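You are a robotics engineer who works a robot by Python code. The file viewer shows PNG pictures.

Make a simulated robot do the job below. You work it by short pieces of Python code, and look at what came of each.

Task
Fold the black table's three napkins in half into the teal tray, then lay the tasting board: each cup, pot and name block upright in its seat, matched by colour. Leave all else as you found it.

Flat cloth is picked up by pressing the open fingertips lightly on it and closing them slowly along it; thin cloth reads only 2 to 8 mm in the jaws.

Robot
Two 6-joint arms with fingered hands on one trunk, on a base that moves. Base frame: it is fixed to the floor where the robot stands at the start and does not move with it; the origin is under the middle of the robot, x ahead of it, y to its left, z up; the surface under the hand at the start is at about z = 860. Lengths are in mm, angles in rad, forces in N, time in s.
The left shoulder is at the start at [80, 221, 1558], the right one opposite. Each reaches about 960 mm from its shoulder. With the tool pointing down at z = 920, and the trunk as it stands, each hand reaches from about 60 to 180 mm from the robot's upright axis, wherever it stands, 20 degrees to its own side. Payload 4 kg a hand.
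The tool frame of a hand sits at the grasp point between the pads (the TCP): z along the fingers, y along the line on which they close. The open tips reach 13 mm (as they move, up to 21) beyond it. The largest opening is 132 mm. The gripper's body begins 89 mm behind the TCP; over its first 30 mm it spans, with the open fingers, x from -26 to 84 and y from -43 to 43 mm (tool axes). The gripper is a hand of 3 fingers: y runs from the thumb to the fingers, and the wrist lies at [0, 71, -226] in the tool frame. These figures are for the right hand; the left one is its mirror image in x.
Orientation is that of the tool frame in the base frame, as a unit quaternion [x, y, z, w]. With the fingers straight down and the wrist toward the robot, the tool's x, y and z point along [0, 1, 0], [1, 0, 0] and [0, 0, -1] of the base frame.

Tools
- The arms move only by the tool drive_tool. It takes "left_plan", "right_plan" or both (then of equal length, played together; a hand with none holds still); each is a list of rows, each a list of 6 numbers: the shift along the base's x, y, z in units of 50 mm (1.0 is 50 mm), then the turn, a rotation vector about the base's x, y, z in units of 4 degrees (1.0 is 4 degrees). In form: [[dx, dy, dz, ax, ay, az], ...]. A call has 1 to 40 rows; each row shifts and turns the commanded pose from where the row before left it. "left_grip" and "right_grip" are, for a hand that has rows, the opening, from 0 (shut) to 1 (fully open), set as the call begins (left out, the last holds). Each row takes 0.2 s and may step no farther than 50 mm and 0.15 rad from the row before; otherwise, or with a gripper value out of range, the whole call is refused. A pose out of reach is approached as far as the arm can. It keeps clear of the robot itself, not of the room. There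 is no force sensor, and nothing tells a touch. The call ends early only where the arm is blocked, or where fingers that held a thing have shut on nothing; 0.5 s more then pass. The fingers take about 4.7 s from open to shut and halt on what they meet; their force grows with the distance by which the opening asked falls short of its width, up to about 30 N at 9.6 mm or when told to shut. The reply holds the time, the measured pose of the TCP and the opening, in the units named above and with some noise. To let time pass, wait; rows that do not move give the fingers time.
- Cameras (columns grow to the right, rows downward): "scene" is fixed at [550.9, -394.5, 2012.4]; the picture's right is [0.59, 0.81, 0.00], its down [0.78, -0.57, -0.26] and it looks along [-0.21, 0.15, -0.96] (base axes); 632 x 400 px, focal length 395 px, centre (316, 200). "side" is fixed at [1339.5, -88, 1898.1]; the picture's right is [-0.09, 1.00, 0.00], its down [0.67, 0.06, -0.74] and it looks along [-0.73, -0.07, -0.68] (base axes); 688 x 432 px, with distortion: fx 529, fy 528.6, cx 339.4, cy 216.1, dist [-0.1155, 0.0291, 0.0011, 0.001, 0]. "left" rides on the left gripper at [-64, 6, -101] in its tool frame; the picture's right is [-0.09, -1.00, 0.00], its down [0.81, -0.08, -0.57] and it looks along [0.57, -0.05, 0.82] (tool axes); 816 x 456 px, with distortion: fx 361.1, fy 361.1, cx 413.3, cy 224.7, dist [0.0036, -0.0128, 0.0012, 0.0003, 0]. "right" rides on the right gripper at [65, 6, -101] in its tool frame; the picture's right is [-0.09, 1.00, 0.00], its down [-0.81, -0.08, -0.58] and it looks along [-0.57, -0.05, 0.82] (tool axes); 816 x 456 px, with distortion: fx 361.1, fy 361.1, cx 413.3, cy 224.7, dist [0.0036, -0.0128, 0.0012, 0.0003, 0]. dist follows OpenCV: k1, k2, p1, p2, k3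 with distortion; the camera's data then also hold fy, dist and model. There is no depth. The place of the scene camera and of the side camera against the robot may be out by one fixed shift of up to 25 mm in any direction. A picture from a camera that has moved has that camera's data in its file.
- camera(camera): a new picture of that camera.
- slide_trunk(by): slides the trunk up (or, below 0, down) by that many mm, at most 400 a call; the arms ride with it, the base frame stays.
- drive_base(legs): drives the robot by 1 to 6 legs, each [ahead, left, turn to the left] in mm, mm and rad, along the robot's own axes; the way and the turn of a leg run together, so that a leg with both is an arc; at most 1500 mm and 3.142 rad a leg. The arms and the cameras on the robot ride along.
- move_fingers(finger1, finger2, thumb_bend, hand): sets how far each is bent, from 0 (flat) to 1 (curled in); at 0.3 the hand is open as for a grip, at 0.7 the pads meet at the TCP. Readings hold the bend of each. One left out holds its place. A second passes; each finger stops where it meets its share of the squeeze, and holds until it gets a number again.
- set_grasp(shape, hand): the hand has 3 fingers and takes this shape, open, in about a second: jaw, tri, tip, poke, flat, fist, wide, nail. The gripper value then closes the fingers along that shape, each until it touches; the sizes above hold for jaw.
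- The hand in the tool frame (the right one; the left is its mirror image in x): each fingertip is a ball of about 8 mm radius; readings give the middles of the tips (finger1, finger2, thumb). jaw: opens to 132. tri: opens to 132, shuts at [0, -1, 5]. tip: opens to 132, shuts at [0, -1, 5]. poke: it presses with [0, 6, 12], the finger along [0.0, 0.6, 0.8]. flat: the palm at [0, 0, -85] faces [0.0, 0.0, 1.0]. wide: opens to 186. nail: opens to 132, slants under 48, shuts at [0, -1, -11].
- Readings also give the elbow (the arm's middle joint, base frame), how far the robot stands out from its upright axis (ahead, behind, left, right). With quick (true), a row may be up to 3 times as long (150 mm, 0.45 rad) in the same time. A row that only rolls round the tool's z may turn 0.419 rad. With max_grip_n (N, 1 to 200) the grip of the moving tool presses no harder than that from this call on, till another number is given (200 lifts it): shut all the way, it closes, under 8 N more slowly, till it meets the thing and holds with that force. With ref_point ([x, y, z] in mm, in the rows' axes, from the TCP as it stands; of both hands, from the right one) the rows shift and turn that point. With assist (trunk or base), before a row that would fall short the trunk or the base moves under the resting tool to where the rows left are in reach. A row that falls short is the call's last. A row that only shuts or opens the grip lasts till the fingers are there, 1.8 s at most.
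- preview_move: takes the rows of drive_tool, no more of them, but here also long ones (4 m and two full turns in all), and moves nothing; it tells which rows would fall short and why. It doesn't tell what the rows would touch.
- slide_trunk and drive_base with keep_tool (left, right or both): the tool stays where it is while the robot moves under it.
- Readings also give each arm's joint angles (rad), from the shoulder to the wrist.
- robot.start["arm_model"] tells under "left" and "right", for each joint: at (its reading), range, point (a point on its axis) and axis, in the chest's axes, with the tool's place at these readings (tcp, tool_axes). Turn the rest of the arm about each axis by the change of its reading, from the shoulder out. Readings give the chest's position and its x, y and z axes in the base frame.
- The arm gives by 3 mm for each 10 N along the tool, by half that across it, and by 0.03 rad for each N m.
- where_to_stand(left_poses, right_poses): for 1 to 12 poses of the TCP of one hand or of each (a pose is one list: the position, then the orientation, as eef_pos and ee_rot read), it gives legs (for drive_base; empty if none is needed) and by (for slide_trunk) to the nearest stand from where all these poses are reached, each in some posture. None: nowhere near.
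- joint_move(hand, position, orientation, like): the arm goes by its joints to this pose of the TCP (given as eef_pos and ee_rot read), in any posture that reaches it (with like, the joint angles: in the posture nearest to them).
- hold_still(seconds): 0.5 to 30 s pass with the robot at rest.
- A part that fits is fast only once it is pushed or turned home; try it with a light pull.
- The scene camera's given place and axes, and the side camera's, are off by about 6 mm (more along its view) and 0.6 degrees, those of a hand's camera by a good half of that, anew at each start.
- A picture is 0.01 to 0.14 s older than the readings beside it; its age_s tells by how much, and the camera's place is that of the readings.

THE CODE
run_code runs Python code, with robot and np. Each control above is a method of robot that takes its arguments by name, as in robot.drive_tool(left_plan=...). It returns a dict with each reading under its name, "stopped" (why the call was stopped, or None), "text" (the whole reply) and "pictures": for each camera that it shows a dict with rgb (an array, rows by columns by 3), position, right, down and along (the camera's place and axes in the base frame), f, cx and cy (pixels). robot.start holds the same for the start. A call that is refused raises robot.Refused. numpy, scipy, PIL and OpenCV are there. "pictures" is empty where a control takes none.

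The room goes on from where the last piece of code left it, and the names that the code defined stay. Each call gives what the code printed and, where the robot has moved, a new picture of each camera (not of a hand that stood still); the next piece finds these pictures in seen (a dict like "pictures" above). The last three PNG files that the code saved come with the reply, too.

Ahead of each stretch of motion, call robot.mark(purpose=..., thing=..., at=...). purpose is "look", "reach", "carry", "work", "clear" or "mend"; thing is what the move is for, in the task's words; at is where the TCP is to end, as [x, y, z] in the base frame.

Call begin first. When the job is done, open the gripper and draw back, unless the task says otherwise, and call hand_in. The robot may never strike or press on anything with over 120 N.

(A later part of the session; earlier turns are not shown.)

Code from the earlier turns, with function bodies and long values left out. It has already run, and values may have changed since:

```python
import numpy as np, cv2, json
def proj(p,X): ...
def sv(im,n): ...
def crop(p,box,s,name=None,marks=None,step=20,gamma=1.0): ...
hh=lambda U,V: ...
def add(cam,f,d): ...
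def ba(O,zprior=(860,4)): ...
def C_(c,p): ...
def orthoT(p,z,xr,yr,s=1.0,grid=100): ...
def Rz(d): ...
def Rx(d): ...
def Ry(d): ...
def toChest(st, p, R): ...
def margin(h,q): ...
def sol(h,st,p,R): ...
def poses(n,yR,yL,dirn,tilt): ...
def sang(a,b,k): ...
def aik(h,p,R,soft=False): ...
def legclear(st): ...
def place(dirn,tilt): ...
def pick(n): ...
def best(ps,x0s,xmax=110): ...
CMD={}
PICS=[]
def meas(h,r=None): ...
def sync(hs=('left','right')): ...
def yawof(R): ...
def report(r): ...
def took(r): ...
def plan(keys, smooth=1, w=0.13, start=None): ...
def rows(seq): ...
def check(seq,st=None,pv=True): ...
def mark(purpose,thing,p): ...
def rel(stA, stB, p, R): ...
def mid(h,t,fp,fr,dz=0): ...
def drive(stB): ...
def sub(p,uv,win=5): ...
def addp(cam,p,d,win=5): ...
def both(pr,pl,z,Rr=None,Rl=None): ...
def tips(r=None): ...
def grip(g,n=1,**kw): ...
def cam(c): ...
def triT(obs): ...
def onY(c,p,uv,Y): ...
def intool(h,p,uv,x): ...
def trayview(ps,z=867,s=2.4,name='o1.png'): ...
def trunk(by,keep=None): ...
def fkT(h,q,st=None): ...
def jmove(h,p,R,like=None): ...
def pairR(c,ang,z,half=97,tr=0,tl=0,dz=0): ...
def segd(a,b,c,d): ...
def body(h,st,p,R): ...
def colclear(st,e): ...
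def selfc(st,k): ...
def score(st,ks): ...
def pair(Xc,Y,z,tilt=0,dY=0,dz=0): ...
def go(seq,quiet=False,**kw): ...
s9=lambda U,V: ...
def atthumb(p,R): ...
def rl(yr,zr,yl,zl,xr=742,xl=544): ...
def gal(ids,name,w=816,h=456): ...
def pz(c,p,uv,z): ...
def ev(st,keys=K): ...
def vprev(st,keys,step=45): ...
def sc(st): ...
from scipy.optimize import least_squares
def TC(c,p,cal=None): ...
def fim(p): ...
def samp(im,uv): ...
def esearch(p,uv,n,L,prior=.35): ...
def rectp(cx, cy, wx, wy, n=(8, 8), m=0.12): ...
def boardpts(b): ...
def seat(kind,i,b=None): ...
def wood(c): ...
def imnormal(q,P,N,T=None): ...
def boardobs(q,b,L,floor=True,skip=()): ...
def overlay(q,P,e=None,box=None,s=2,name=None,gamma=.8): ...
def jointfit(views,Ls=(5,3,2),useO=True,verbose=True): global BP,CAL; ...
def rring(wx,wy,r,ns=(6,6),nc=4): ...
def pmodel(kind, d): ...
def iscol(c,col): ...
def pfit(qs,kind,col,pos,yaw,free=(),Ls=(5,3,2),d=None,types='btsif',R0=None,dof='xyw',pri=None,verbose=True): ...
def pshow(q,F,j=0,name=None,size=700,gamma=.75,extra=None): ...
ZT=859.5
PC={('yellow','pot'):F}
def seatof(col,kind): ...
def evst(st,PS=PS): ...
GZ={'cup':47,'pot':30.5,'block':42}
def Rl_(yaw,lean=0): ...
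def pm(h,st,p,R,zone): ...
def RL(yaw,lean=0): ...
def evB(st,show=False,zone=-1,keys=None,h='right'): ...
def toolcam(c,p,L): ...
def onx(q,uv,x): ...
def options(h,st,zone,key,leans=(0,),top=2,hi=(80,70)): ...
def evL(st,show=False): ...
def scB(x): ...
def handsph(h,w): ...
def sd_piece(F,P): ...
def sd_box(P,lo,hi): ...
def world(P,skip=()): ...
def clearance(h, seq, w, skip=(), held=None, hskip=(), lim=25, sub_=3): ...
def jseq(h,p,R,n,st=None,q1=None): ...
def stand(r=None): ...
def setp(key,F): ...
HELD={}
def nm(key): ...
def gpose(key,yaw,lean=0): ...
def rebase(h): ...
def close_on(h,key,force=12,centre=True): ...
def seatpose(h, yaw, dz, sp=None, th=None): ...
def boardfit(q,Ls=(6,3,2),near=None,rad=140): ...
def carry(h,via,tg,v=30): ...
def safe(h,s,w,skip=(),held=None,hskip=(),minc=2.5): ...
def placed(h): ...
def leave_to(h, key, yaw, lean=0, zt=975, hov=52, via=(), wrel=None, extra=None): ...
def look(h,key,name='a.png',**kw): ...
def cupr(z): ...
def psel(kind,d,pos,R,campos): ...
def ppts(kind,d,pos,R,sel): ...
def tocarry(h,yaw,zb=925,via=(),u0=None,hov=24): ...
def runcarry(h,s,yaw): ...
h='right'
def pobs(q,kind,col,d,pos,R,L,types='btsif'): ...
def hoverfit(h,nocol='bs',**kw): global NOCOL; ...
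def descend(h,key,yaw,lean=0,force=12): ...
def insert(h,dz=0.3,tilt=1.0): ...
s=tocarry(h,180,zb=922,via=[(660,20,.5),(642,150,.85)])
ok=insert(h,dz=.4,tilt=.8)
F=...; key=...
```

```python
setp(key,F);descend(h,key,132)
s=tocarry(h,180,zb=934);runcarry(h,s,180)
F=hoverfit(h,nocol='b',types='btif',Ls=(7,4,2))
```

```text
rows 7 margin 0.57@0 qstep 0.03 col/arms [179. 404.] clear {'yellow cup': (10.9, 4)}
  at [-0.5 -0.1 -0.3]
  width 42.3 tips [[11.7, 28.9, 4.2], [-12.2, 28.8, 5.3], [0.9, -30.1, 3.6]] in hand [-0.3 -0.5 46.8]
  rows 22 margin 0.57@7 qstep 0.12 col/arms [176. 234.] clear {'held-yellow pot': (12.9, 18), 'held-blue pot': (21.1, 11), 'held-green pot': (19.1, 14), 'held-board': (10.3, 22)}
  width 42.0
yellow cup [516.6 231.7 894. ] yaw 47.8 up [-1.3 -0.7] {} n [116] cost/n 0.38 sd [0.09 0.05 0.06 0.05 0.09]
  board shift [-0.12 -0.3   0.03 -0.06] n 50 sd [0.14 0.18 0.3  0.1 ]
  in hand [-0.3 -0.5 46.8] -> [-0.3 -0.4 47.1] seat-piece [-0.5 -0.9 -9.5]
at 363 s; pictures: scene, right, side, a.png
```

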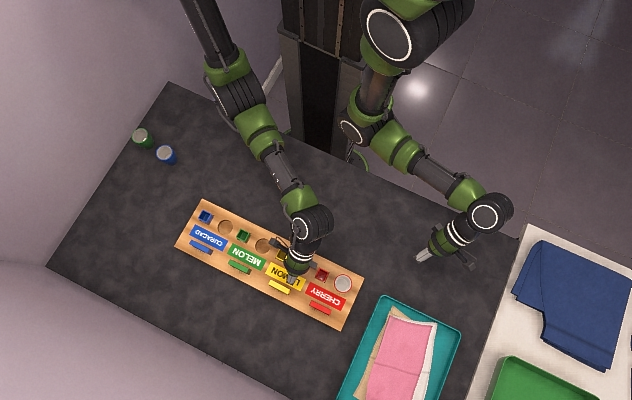

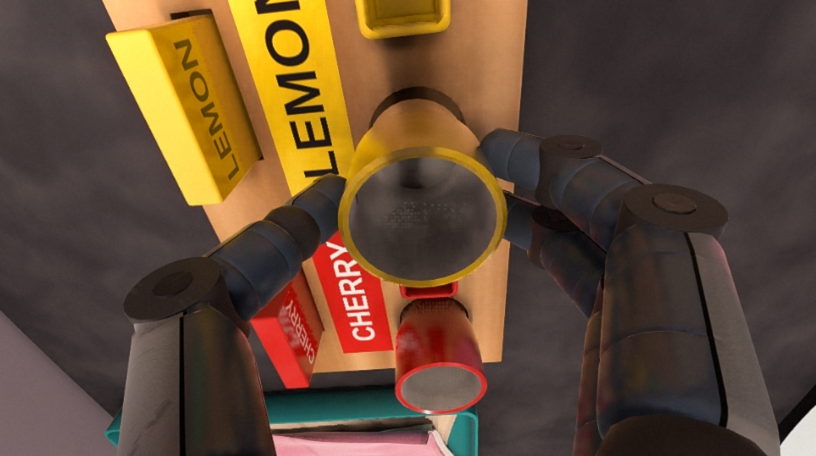

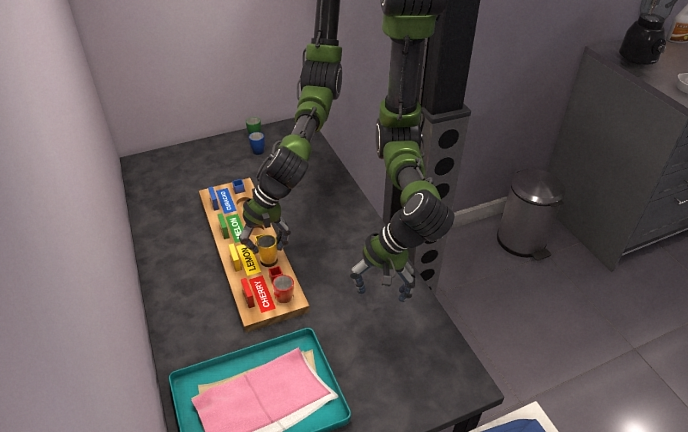

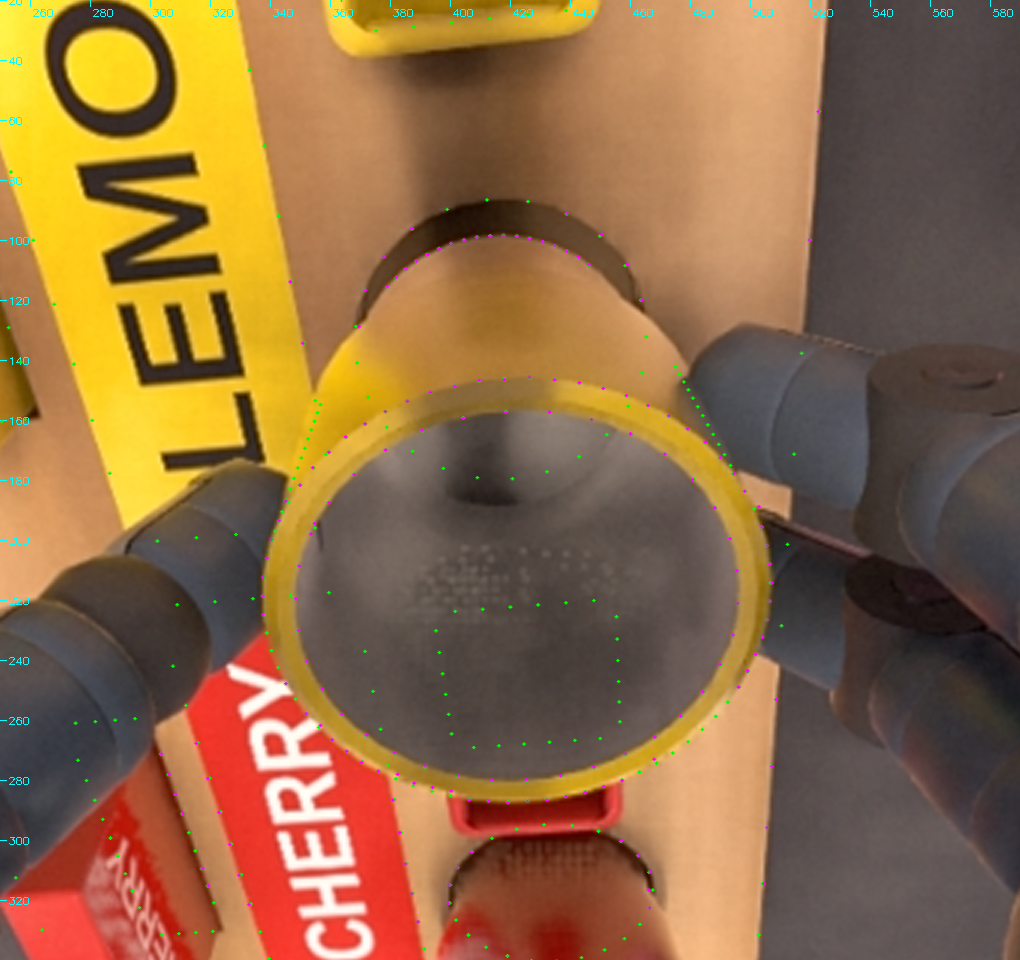

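```python
ok=insert(h,dz=.3);print(ok)
if ok:
    key=('blue','cup');g=leave_to(h,key,125,zt=968,hov=52)
    q,F=look(h,key,Ls=(7,4,2))
```

```text
rows 9 margin 0.71@9 qstep 0.02 col/arms [188. 234.] clear {'board': (20.2, 9)}
  off target [-0.5  0.1  0.7] width 41.4
yellow cup [515.8 230.6 871.7] yaw 47.8 up [0.9 0.1] {} n [101] cost/n 0.31 sd [0.18 0.21 0.09 0.16 0.18]
  from seat [-0.3 -0.2  0.9]
True
  rows 22 margin 0.44@19 qstep 0.16 col/arms [107. 236.] clear {'yellow block': (14.6, 2), 'board': (19.8, 2)}
  leaving {'yellow cup': (4.2, 0)}
blue cup [ 399.5 -281.7  859.5] yaw 0.0 up [0. 0.] {} n [103] cost/n 0.30 sd [0.04 0.03]
  moved estimate by [-0.6 -0.2  0. ]
at 371 s; pictures: scene, right, side, a.png
```

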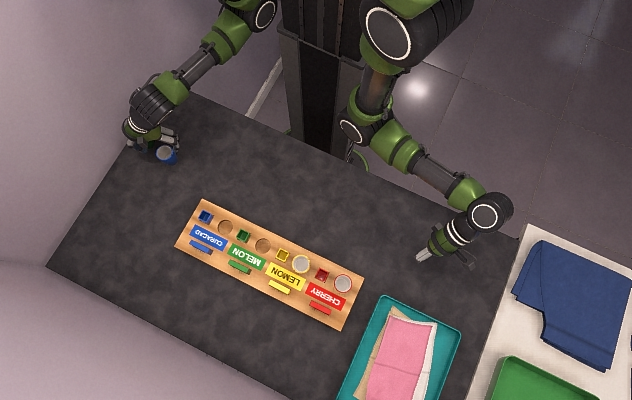

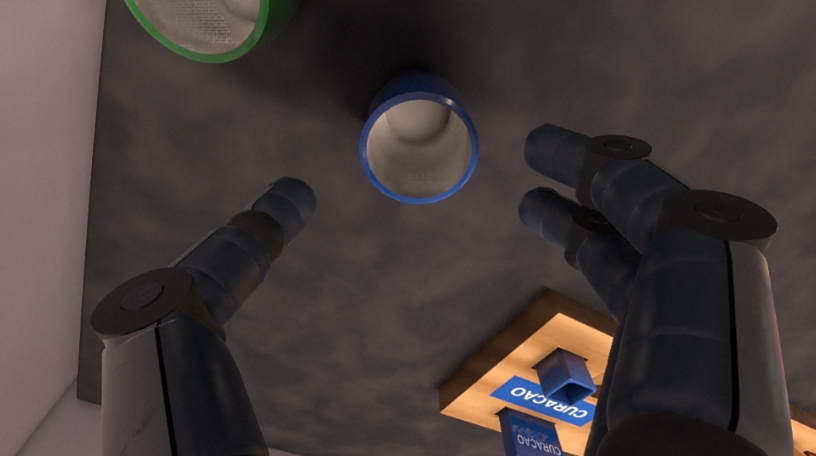

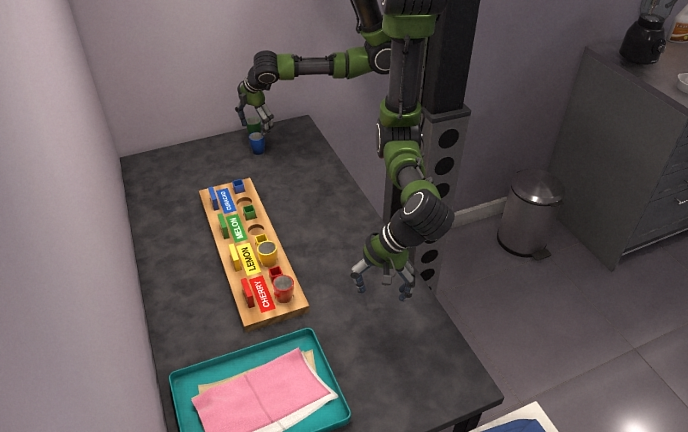

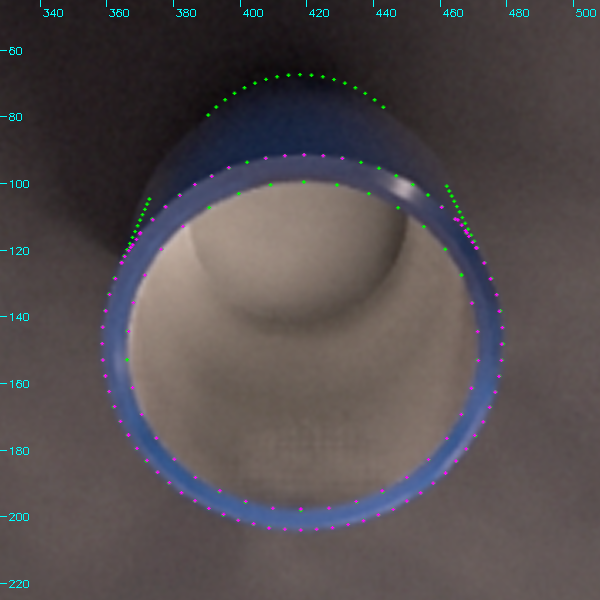

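```python
print([pz('right',q_,uv,ZT).round(1) for q_ in [PICS[-1][1]] for uv in((100.5,50),(86,250),(77.5,399))])
setp(key,F);descend(h,key,125)
s=tocarry(h,172,zb=930,via=[(462,-90,.7)]);runcarry(h,s,172)
F=hoverfit(h,nocol='b',types='btif',Ls=(7,4,2))
```

```text
[array([ 455.4, -438.4,  859.5]), array([ 608.9, -438.5,  859.5]), array([ 844.7, -439.2,  859.5])]
  rows 7 margin 0.46@0 qstep 0.03 col/arms [107. 400.] clear {'blue cup': (10.9, 4)}
  at [ 0.2  0.7 -0.3]
  width 43.5 tips [[11.5, 30.1, 5.4], [-12.4, 28.8, 4.5], [0.0, -28.7, 2.5]] in hand [ 0.7 -0.4 46.4]
  rows 16 margin 0.42@7 qstep 0.12 col/arms [110. 353.] clear {'held-blue pot': (11.7, 13), 'held-board': (10.3, 16)}
  width 42.3
blue cup [515.9 -18.2 893.8] yaw 47.2 up [-1.  -0.6] {} n [98] cost/n 0.42 sd [0.09 0.06 0.06 0.06 0.09]
  board shift [ 0.08 -0.27  0.24 -0.03] n 65 sd [0.12 0.17 0.24 0.07]
  in hand [ 0.7 -0.4 46.4] -> [ 0.5  0.1 46.8] seat-piece [-0.3 -1.  -9.1]
at 379 s; pictures: scene, right, side, a.png
```

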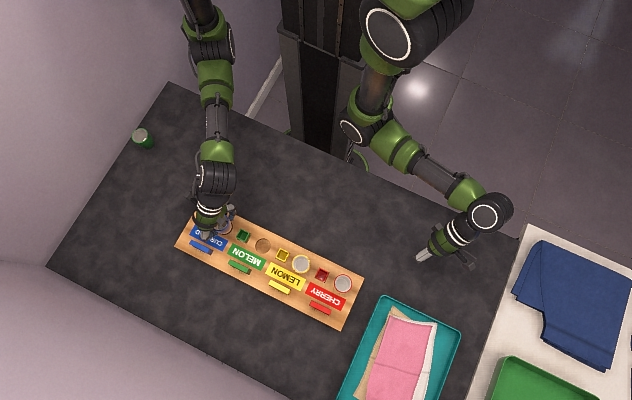

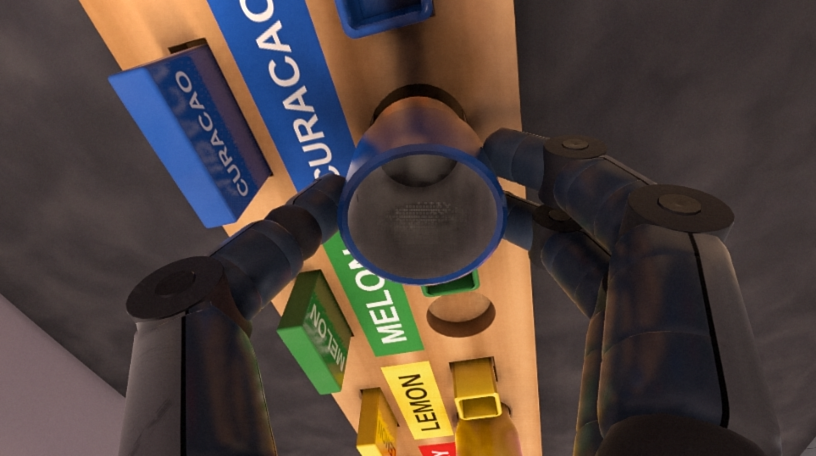

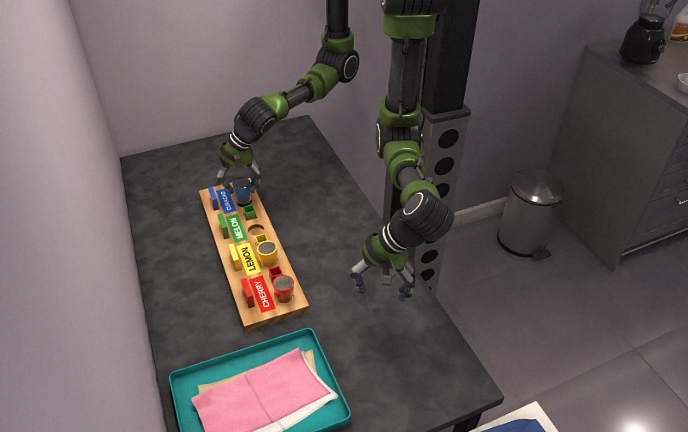

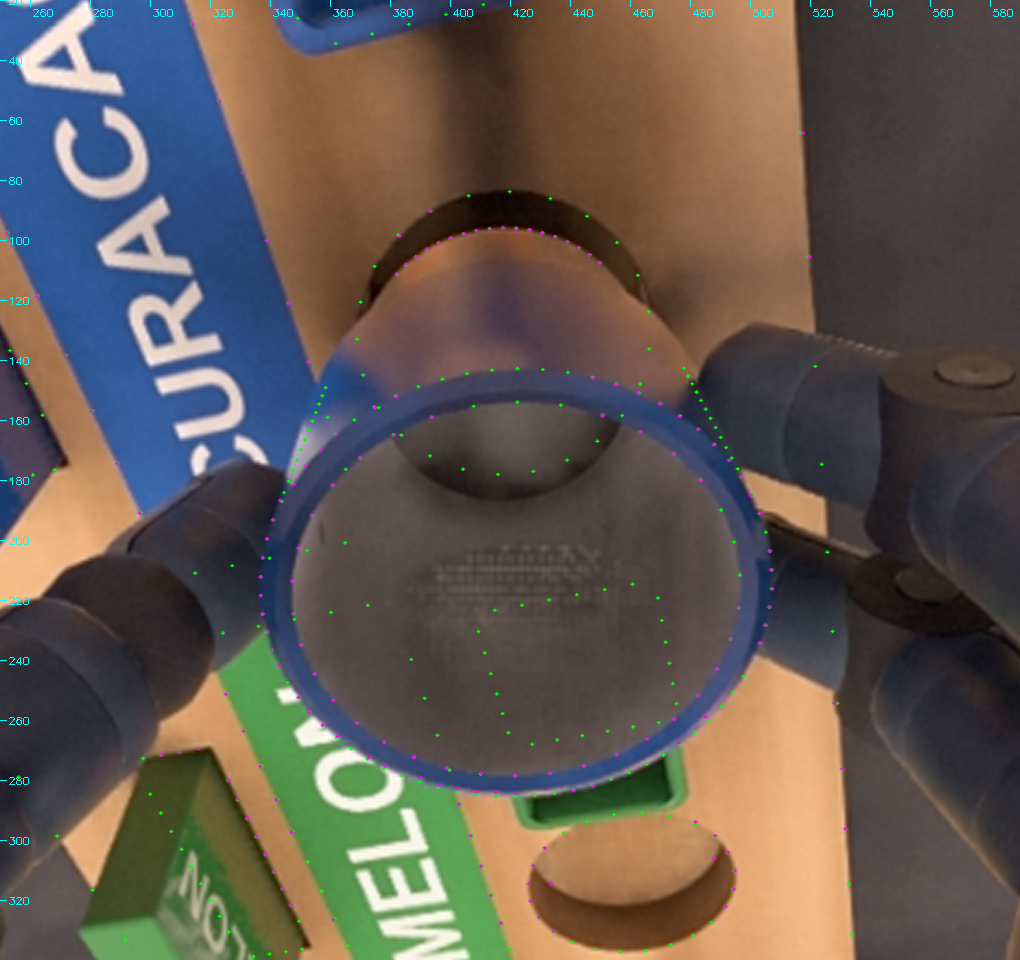

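```python
ok=insert(h,dz=.3);print(ok)
st=stand();k=('green','cup');p=PC[k]['pos']
for yaw in(115,125,135,145,155):
    for ln in(-10,-15,-20,-25):
        R=RL(yaw,ln);out=[]
        for z in(906.5,960):
            P_=np.array([p[0],p[1],z]);qq,bd=body('right',st,P_,R);Sp=handsph('right',68);W=Sp[:,:3]@R.T+P_
            out+=[margin('right',qq),colclear(st,bd['fore'][0]),(W[:,1]-Sp[:,3]).min()+438.5]
        print(yaw,ln,np.round(out,2),round(float(pm('right',st,[515.8,106,918],RL(175,ln),-1)),2))
```

```text
rows 9 margin 0.61@3 qstep 0.02 col/arms [189. 352.] clear {'board': (20.1, 9)}
  off target [-0.5 -0.1  0.8] width 42.3
blue cup [514.6 -19.5 872. ] yaw 47.1 up [0.4 0.1] {} n [80] cost/n 0.37 sd [0.19 0.24 0.1  0.2  0.19]
  from seat [-1.  -0.3  1.2]
True
115 -10 [  0.62 139.15  -5.35   0.53 134.76  -5.35] 0.74
115 -15 [  0.64 152.18  -3.72   0.54 147.61  -3.72] 0.69
115 -20 [  0.65 165.56  -2.13   0.54 160.52  -2.13] 0.65
115 -25 [  0.65 179.11  -0.59   0.54 173.29  -0.59] 0.61
125 -10 [  0.42 127.19   1.37   0.34 122.38   1.37] 0.74
125 -15 [  0.47 137.89   3.58   0.38 132.92   3.58] 0.69
125 -20 [  0.51 149.34   5.73   0.41 143.99   5.73] 0.65
125 -25 [  0.53 161.19   7.82   0.42 155.19   7.82] 0.61
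135 -10 [  0.19 116.47   9.53   0.12 111.2    9.53] 0.74
135 -15 [  0.27 124.24  12.25   0.19 118.8   12.25] 0.69
135 -20 [  0.34 133.51  14.91   0.24 127.75  14.91] 0.65
135 -25 [  0.39 143.65  17.48   0.28 137.38  17.48] 0.61
145 -10 [ -0.1  107.66   5.11  -0.14 101.97   5.11] 0.74
145 -15 [  0.02 111.66  13.35  -0.04 105.68  13.35] 0.69
145 -20 [  0.13 118.24  21.83   0.04 111.95  21.83] 0.65
145 -25 [  0.22 126.56  27.41   0.11 119.9   27.41] 0.61
155 -10 [  0.14 101.68  -0.08   0.14  95.67  -0.08] 0.74
155 -15 [  0.01 100.92   9.04   0.04  94.35   9.04] 0.69
155 -20 [ -0.13 103.83  18.42  -0.07  96.87  18.42] 0.65
155 -25 [ -0.01 109.81  28.    -0.11 102.59  28.  ] 0.61
at 381 s; pictures: scene, right, side
```

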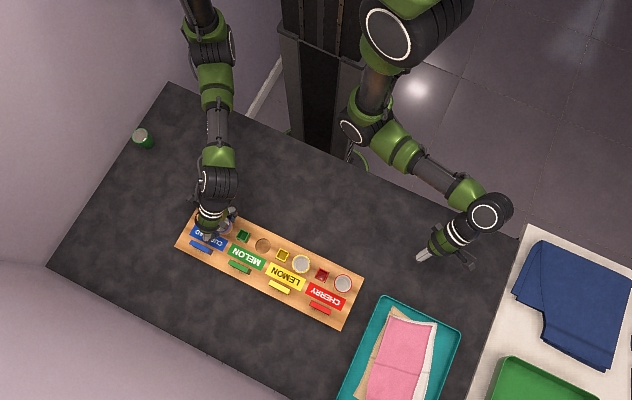

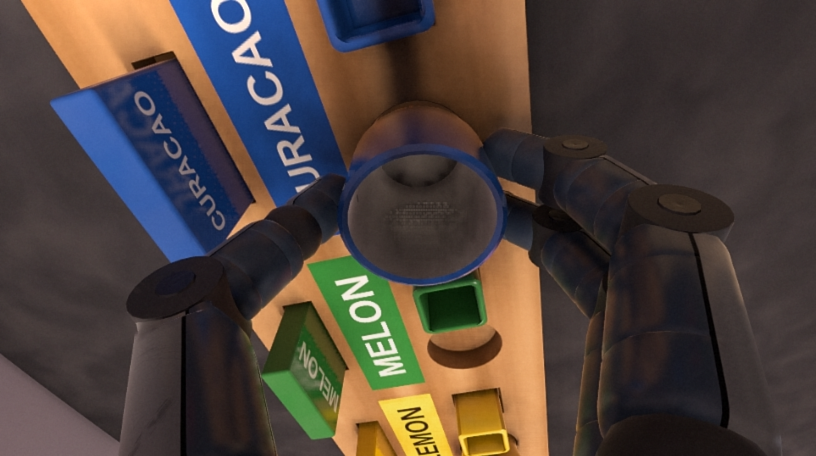

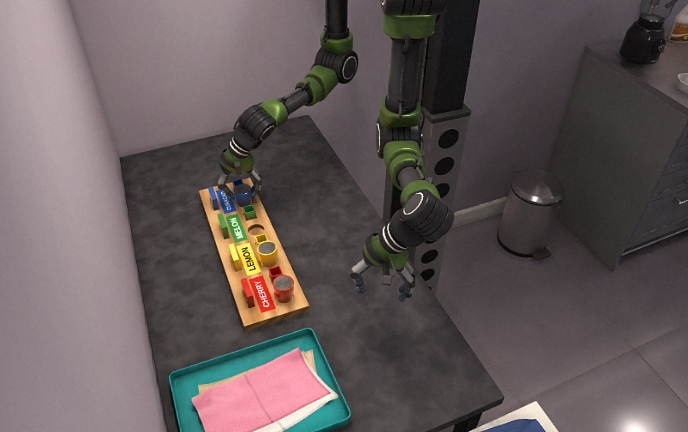

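```python
key=('green','cup');YG,LG=139,-20
def gpose(key,yaw,lean=0):
    F=PC[key];R=RL(yaw,lean);z=R[:,2]*[1,1,0];return F['pos']+[0,0,GZ[key[1]]]-4.5*z,R
g=gpose(key,YG,LG);p0,R0=CMD[h];hv=g[0]+[4,12,52]
s=plan([({h:(p0,R0)},-2),({h:(np.r_[p0[:2],954.5],R0)},14),({h:(np.r_[p0[:2]+[-14,-42],968],RL(160,-3))},30),({h:(np.r_[hv[:2]+[30,95],968],RL(YG-2,LG+3))},44),({h:(hv+[5,22,4],g[1])},36),({h:(hv,g[1])},14)])
safe(h,s,68,skip=(('blue','cup'),));placed(h);print(clearance(h,s[h][4:],60,lim=8))
mark('reach',nm(key),g[0]);go(s,right_grip=68/132,max_grip_n=200,quiet=True);rebase(h)
q,F=look(h,key,Ls=(7,4,2))
```

```text
rows 20 margin 0.23@20 qstep 0.10 col/arms [124. 353.] clear {'blue block': (17.0, 0), 'board': (20.1, 2)}
{'blue cup': (5.3, 0)}
green cup [ 384.5 -376.8  859.5] yaw 0.0 up [0. 0.] {} n [103] cost/n 0.09 sd [0.02 0.02]
  moved estimate by [-0.9 -0.1  0. ]
at 387 s; pictures: scene, right, side, a.png
```

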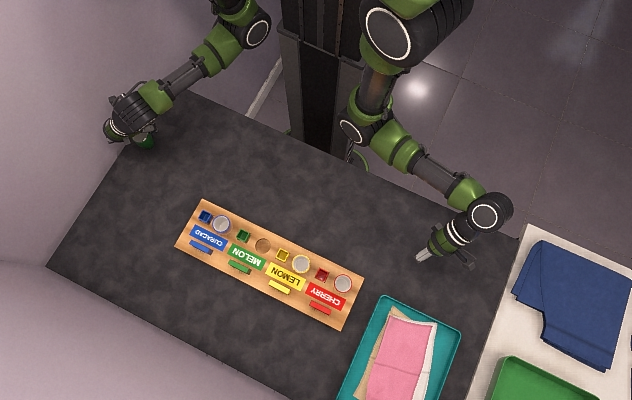

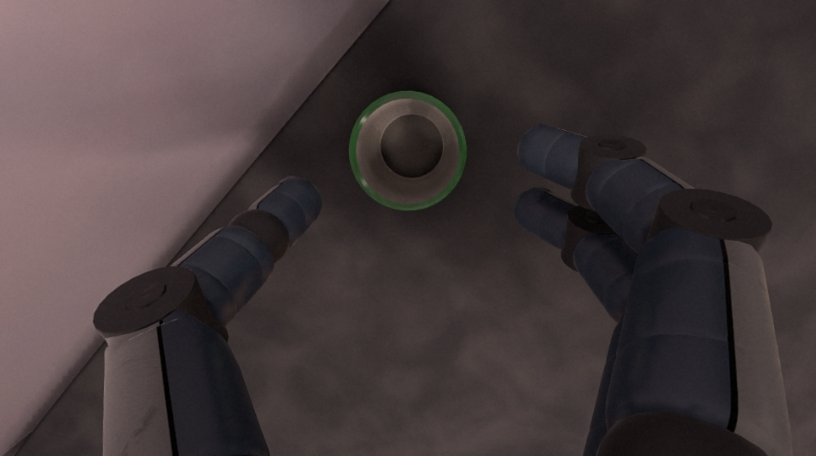

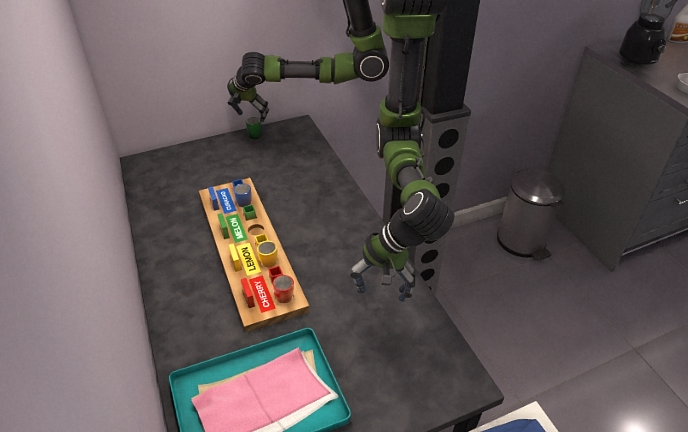

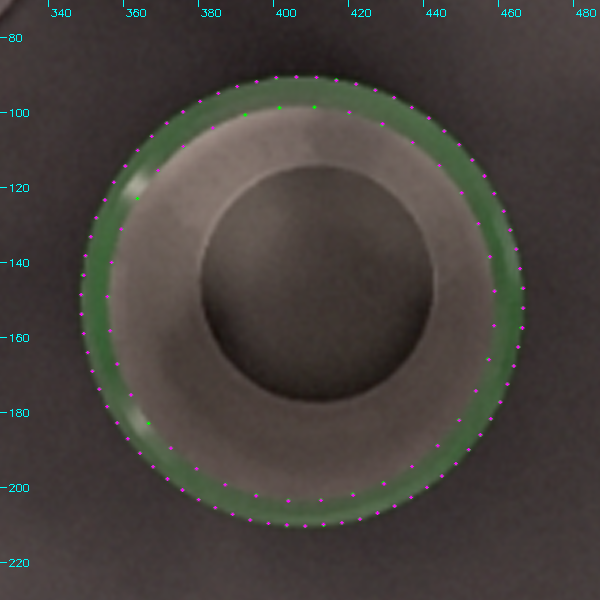

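```python
setp(key,F);qa=q;g=gpose(key,YG,LG)
s=plan([({h:(g[0]+[0,1,34],g[1])},11),({h:g},12)]);safe(h,s,68)
mark('reach',nm(key),g[0]);go(s,quiet=True);print('  at',(meas(h)[0]-g[0]).round(1))
qb=TC(h,cam(h));Fb=pfit([qb],'cup','green',PC[key]['pos'],0,Ls=(5,3,2),types='tif')
if np.linalg.norm(meas(h)[0]-g[0])<2.5:
    close_on(h,key,centre=False)
qc=TC(h,cam(h));sv(np.hstack([crop(x,(320,90,530,300),3.5,gamma=.55) for x in(qb,qc)]),'a.png')
```

```text
rows 7 margin 0.22@2 qstep 0.04 col/arms [123. 384.] clear {'green cup': (8.5, 4), 'rightwall': (16.4, 6)}
  at [-0.2 -0.4 -0.1]
green cup [ 384.2 -376.8  859.5] yaw 0.0 up [0. 0.] {} n [79] cost/n 0.28 sd [0.02 0.02]
  width 42.9 tips [[12.2, 28.7, 4.9], [-11.9, 29.5, 5.1], [0.0, -29.8, 3.6]] in hand [-14.8  -0.1  44.3]
at 390 s; pictures: scene, right, side, a.png
```

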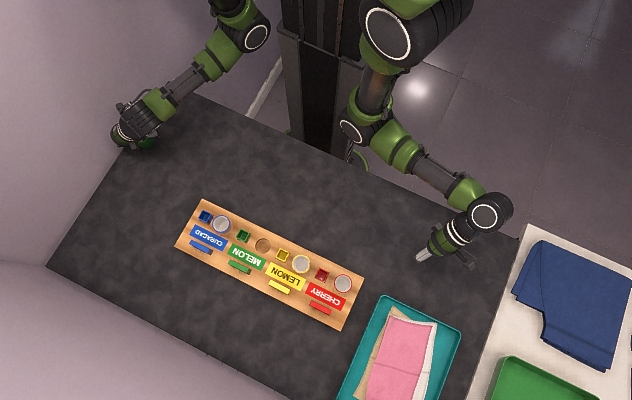

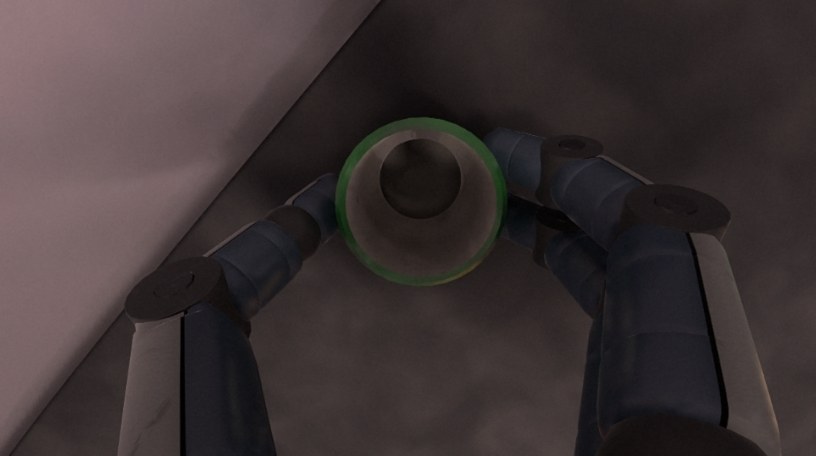

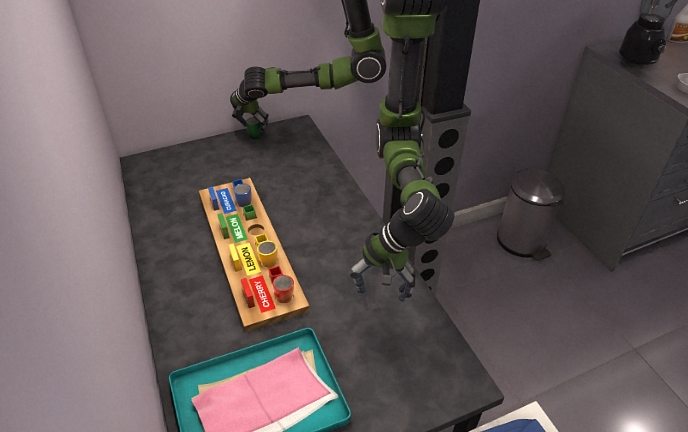

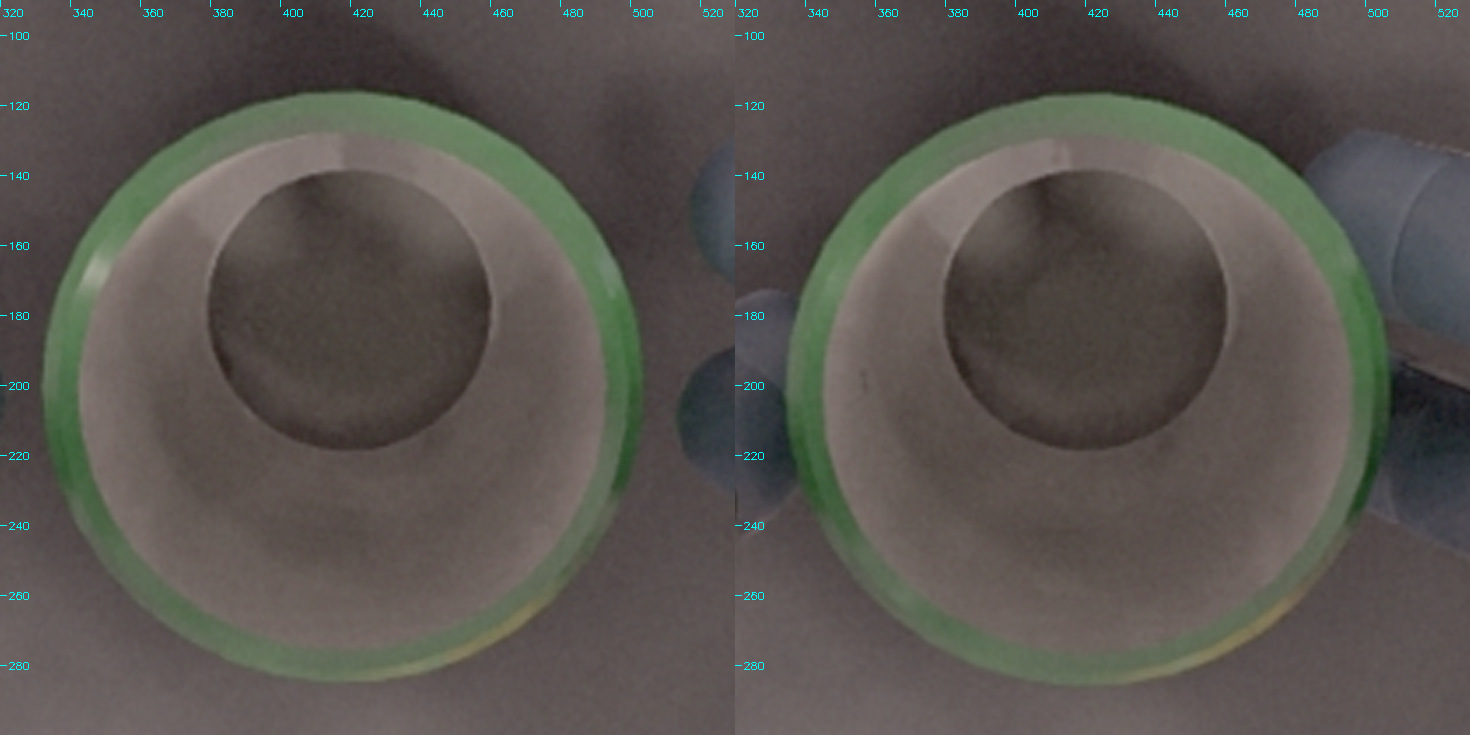

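```python
a_=np.linspace(0,2*np.pi,48,endpoint=False);U=np.c_[np.cos(a_),np.sin(a_),0*a_]
def ringobs(q,pos,R,r,z,L):
    P=pos+(U*r+[0,0,z])@R.T;uv,n=imnormal(q,P,U@R.T);t,g_=esearch(q,uv,n,L);k=(g_>3)&(np.abs(t)<L-.2);return k,(uv+n*t[:,None])[k],n[k]
def ringres(q,pos,R,r,z,ob): d=np.sum((proj(q,pos+(U[ob[0]]*r+[0,0,z])@R.T)-ob[1])*ob[2],1)/.5;return np.sign(d)*np.sqrt(np.log1p(d*d))
x=np.array([17.6,5.])
for L in(6,3,2):
    obs=[ringobs(q_,p_,np.eye(3),*x,L) for q_,p_ in((qa,F['pos']),(qb,Fb['pos']))]
    x=least_squares(lambda x:np.concatenate([ringres(q_,p_,np.eye(3),*x,o) for (q_,p_),o in zip(((qa,F['pos']),(qb,Fb['pos'])),obs)]),x).x
print('inner floor',x);RING=x
H=HELD[h];H['pos']=meas(h)[1].T@(Fb['pos']-meas(h)[0])
s=tocarry(h,175,zb=926,u0=[.1,1,0],via=[(432,-40,.62),(462,70,.9)]);runcarry(h,s,175)
F=hoverfit(h,nocol='',types='tif',Ls=(7,4,2),pri=dict(x=2,y=2,z=.15,u=.5,v=.5,w=2))
```

```text
inner floor [17.5   8.32]
  rows 22 margin 0.20@4 qstep 0.16 col/arms [119. 247.] clear {'rightwall': (21.3, 3), 'held-green pot': (10.5, 18), 'held-board': (10.3, 22)}
  width 42.6
green cup [515.2 105.3 894.5] yaw 35.6 up [-0.3  1.2] {} n [94] cost/n 0.29 sd [0.3  0.3  0.08 0.29 0.31]
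  board shift [-0.3  -0.57  0.02  0.02] n 53 sd [0.12 0.16 0.26 0.1 ]
  in hand [-14.5   0.1  44.4] -> [-14.1   0.4  44.7] seat-piece [  0.3   0.3 -10. ]
at 396 s; pictures: scene, right, side, a.png
```

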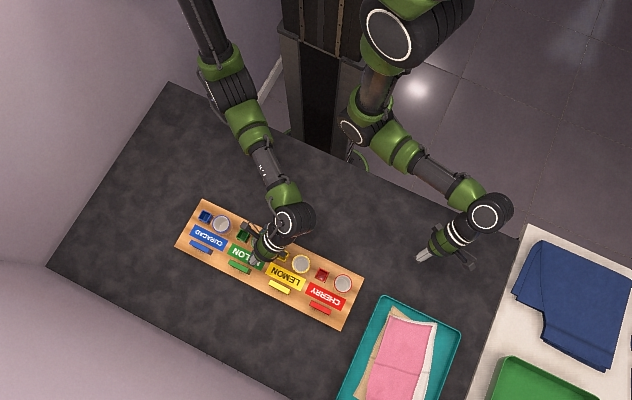

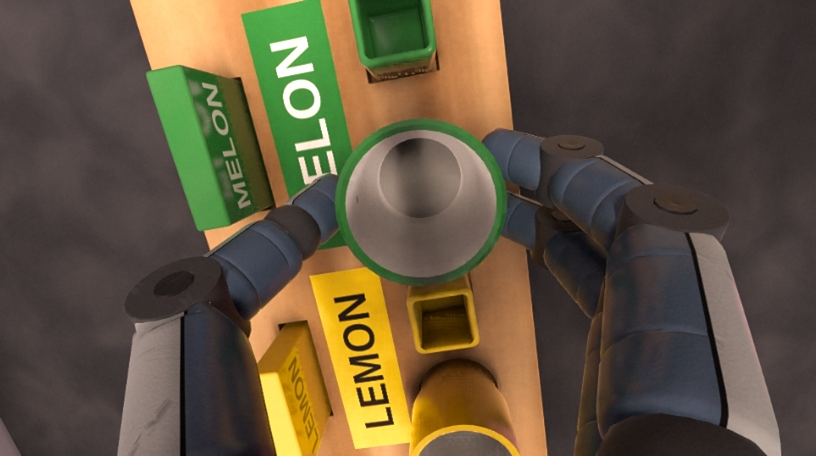

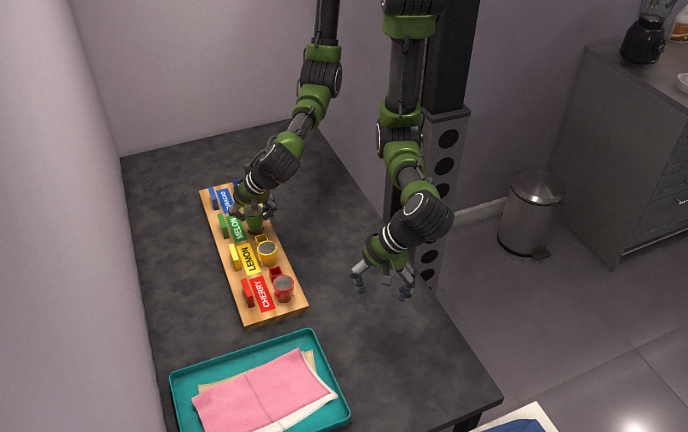

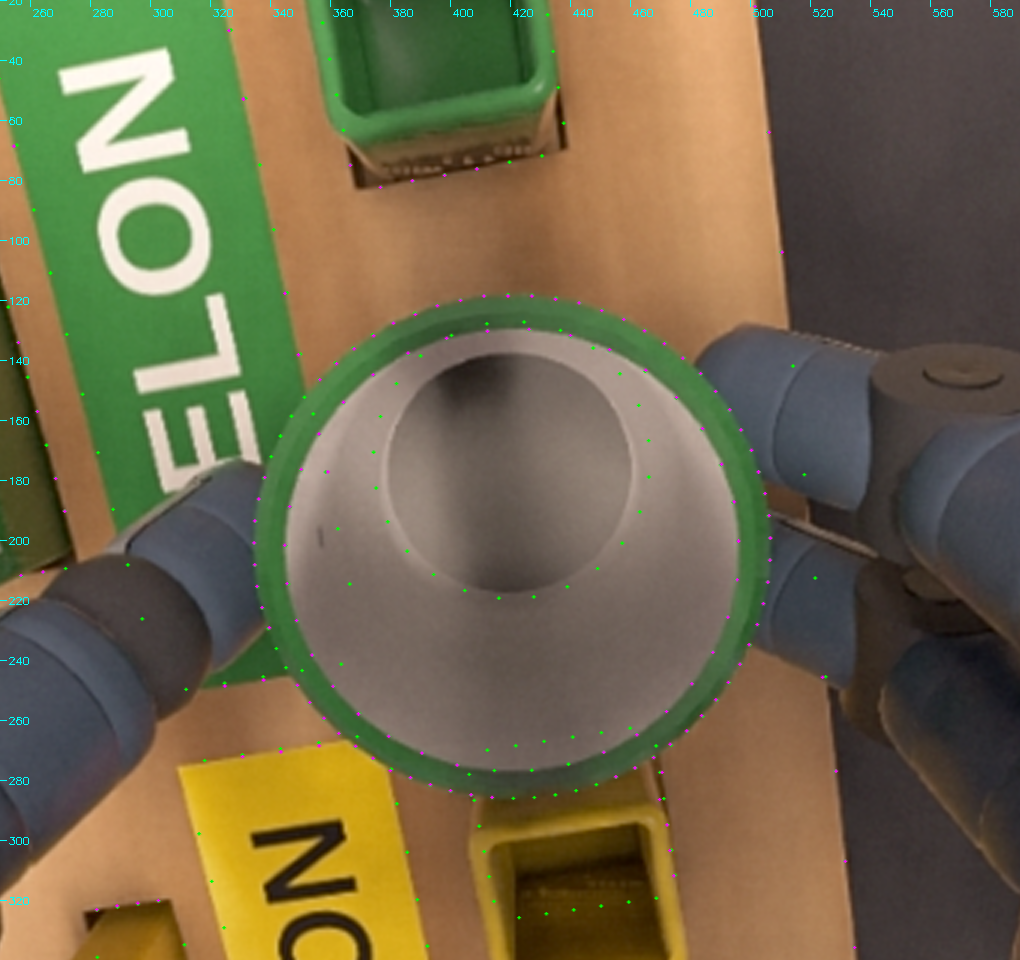

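```python
q=TC(h,PICS[-1][1]);x=np.zeros(2)
for L in(5,2.5):
    ob=ringobs(q,F['pos']+np.r_[x,0],F['R'],*RING,L);x=least_squares(lambda x:ringres(q,F['pos']+np.r_[x,0],F['R'],*RING,ob),x+1e-3).x
print('foot shift by inner ring',x,ob[0].sum())
H=HELD[h]
if np.linalg.norm(x)<1.5:
    H['pos']=H['pos']+meas(h)[1].T@np.r_[x,0]
    ok=insert(h,dz=.2,tilt=.7);print(ok)
```

```text
foot shift by inner ring [ 0.35 -0.54] 48
  rows 9 margin 0.59@0 qstep 0.02 col/arms [188. 254.] clear {'board': (16.3, 9)}
  off target [0.1 0.3 1.5] width 42.6
green cup [515.6 105.4 872.7] yaw 35.5 up [-0.4  1.2] {} n [92] cost/n 0.20 sd [0.33 0.36 0.09 0.35 0.34]
  from seat [ 0.  -0.2  1.9]
True
at 398 s; pictures: scene, right, side
```

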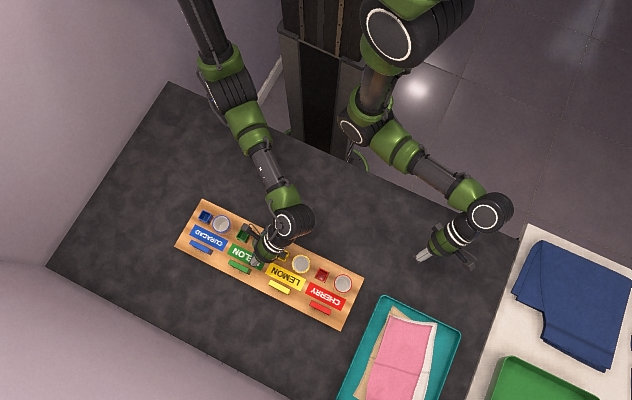

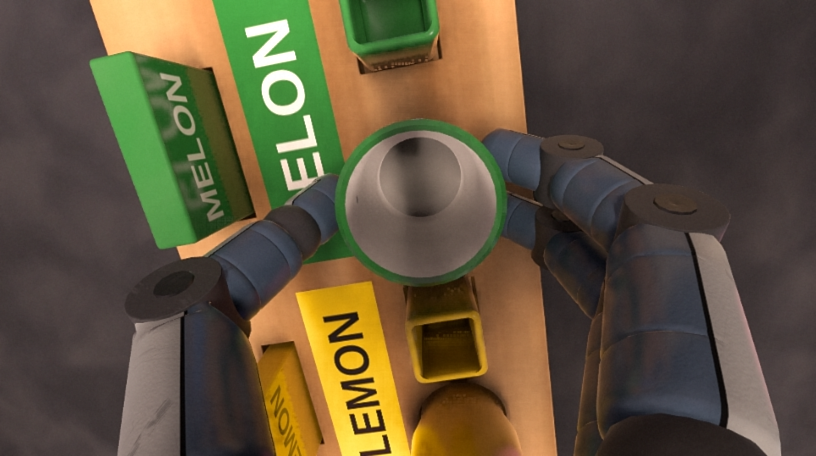

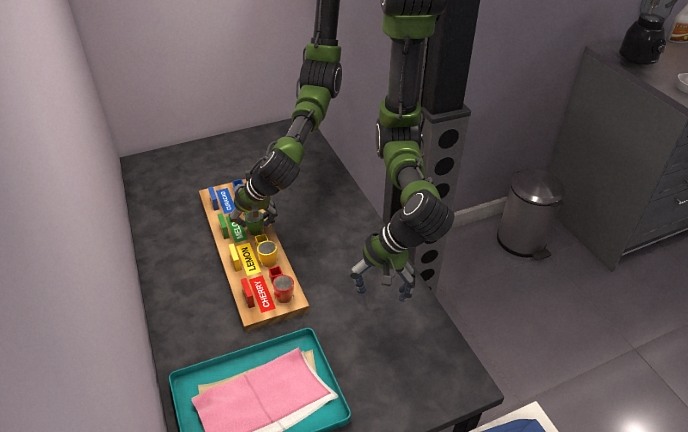

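```python
p0,R0=CMD[h];end=(np.array([385,-130,1020.]),RL(150,0))
s=plan([({h:(p0,R0)},-3),({h:(np.r_[p0[:2],958],R0)},14),({h:(np.r_[p0[:2]+[-25,-35],992],RL(171,-15))},30),({h:end},40)])
safe(h,s,70,skip=(('green','cup'),));placed(h);print(clearance(h,s[h][5:],62,lim=8))
mark('clear','green cup',end[0]);go(s,right_grip=70/132,max_grip_n=200)
PF={c:cam(c) for c in ['scene','side','left','right']}
crop(PF['side'],(160,165,360,432),4.5,'a.png');crop(PF['scene'],(165,185,470,400),4,'b.png')
```

```text
rows 16 margin 0.25@16 qstep 0.14 col/arms [188. 256.] clear {'green block': (15.8, 0), 'board': (16.4, 0)}
{'green cup': (6.0, 0)}
  left: [ 339.66  519.88 1009.9 ] yaw 150.2 z-axis [ 0. -0. -1.] w 69.9 off-cmd [-0.34 -0.12 -0.1 ]
  right: [ 384.69 -129.97 1021.  ] yaw 149.9 z-axis [ 0. -0. -1.] w 69.0 off-cmd [-0.31  0.03  1.  ]
  t 402.2 stopped None stand [  85.22   48.32   -1.98 1553.7 ]
at 402 s; pictures: scene, right, side, a.png, b.png
```

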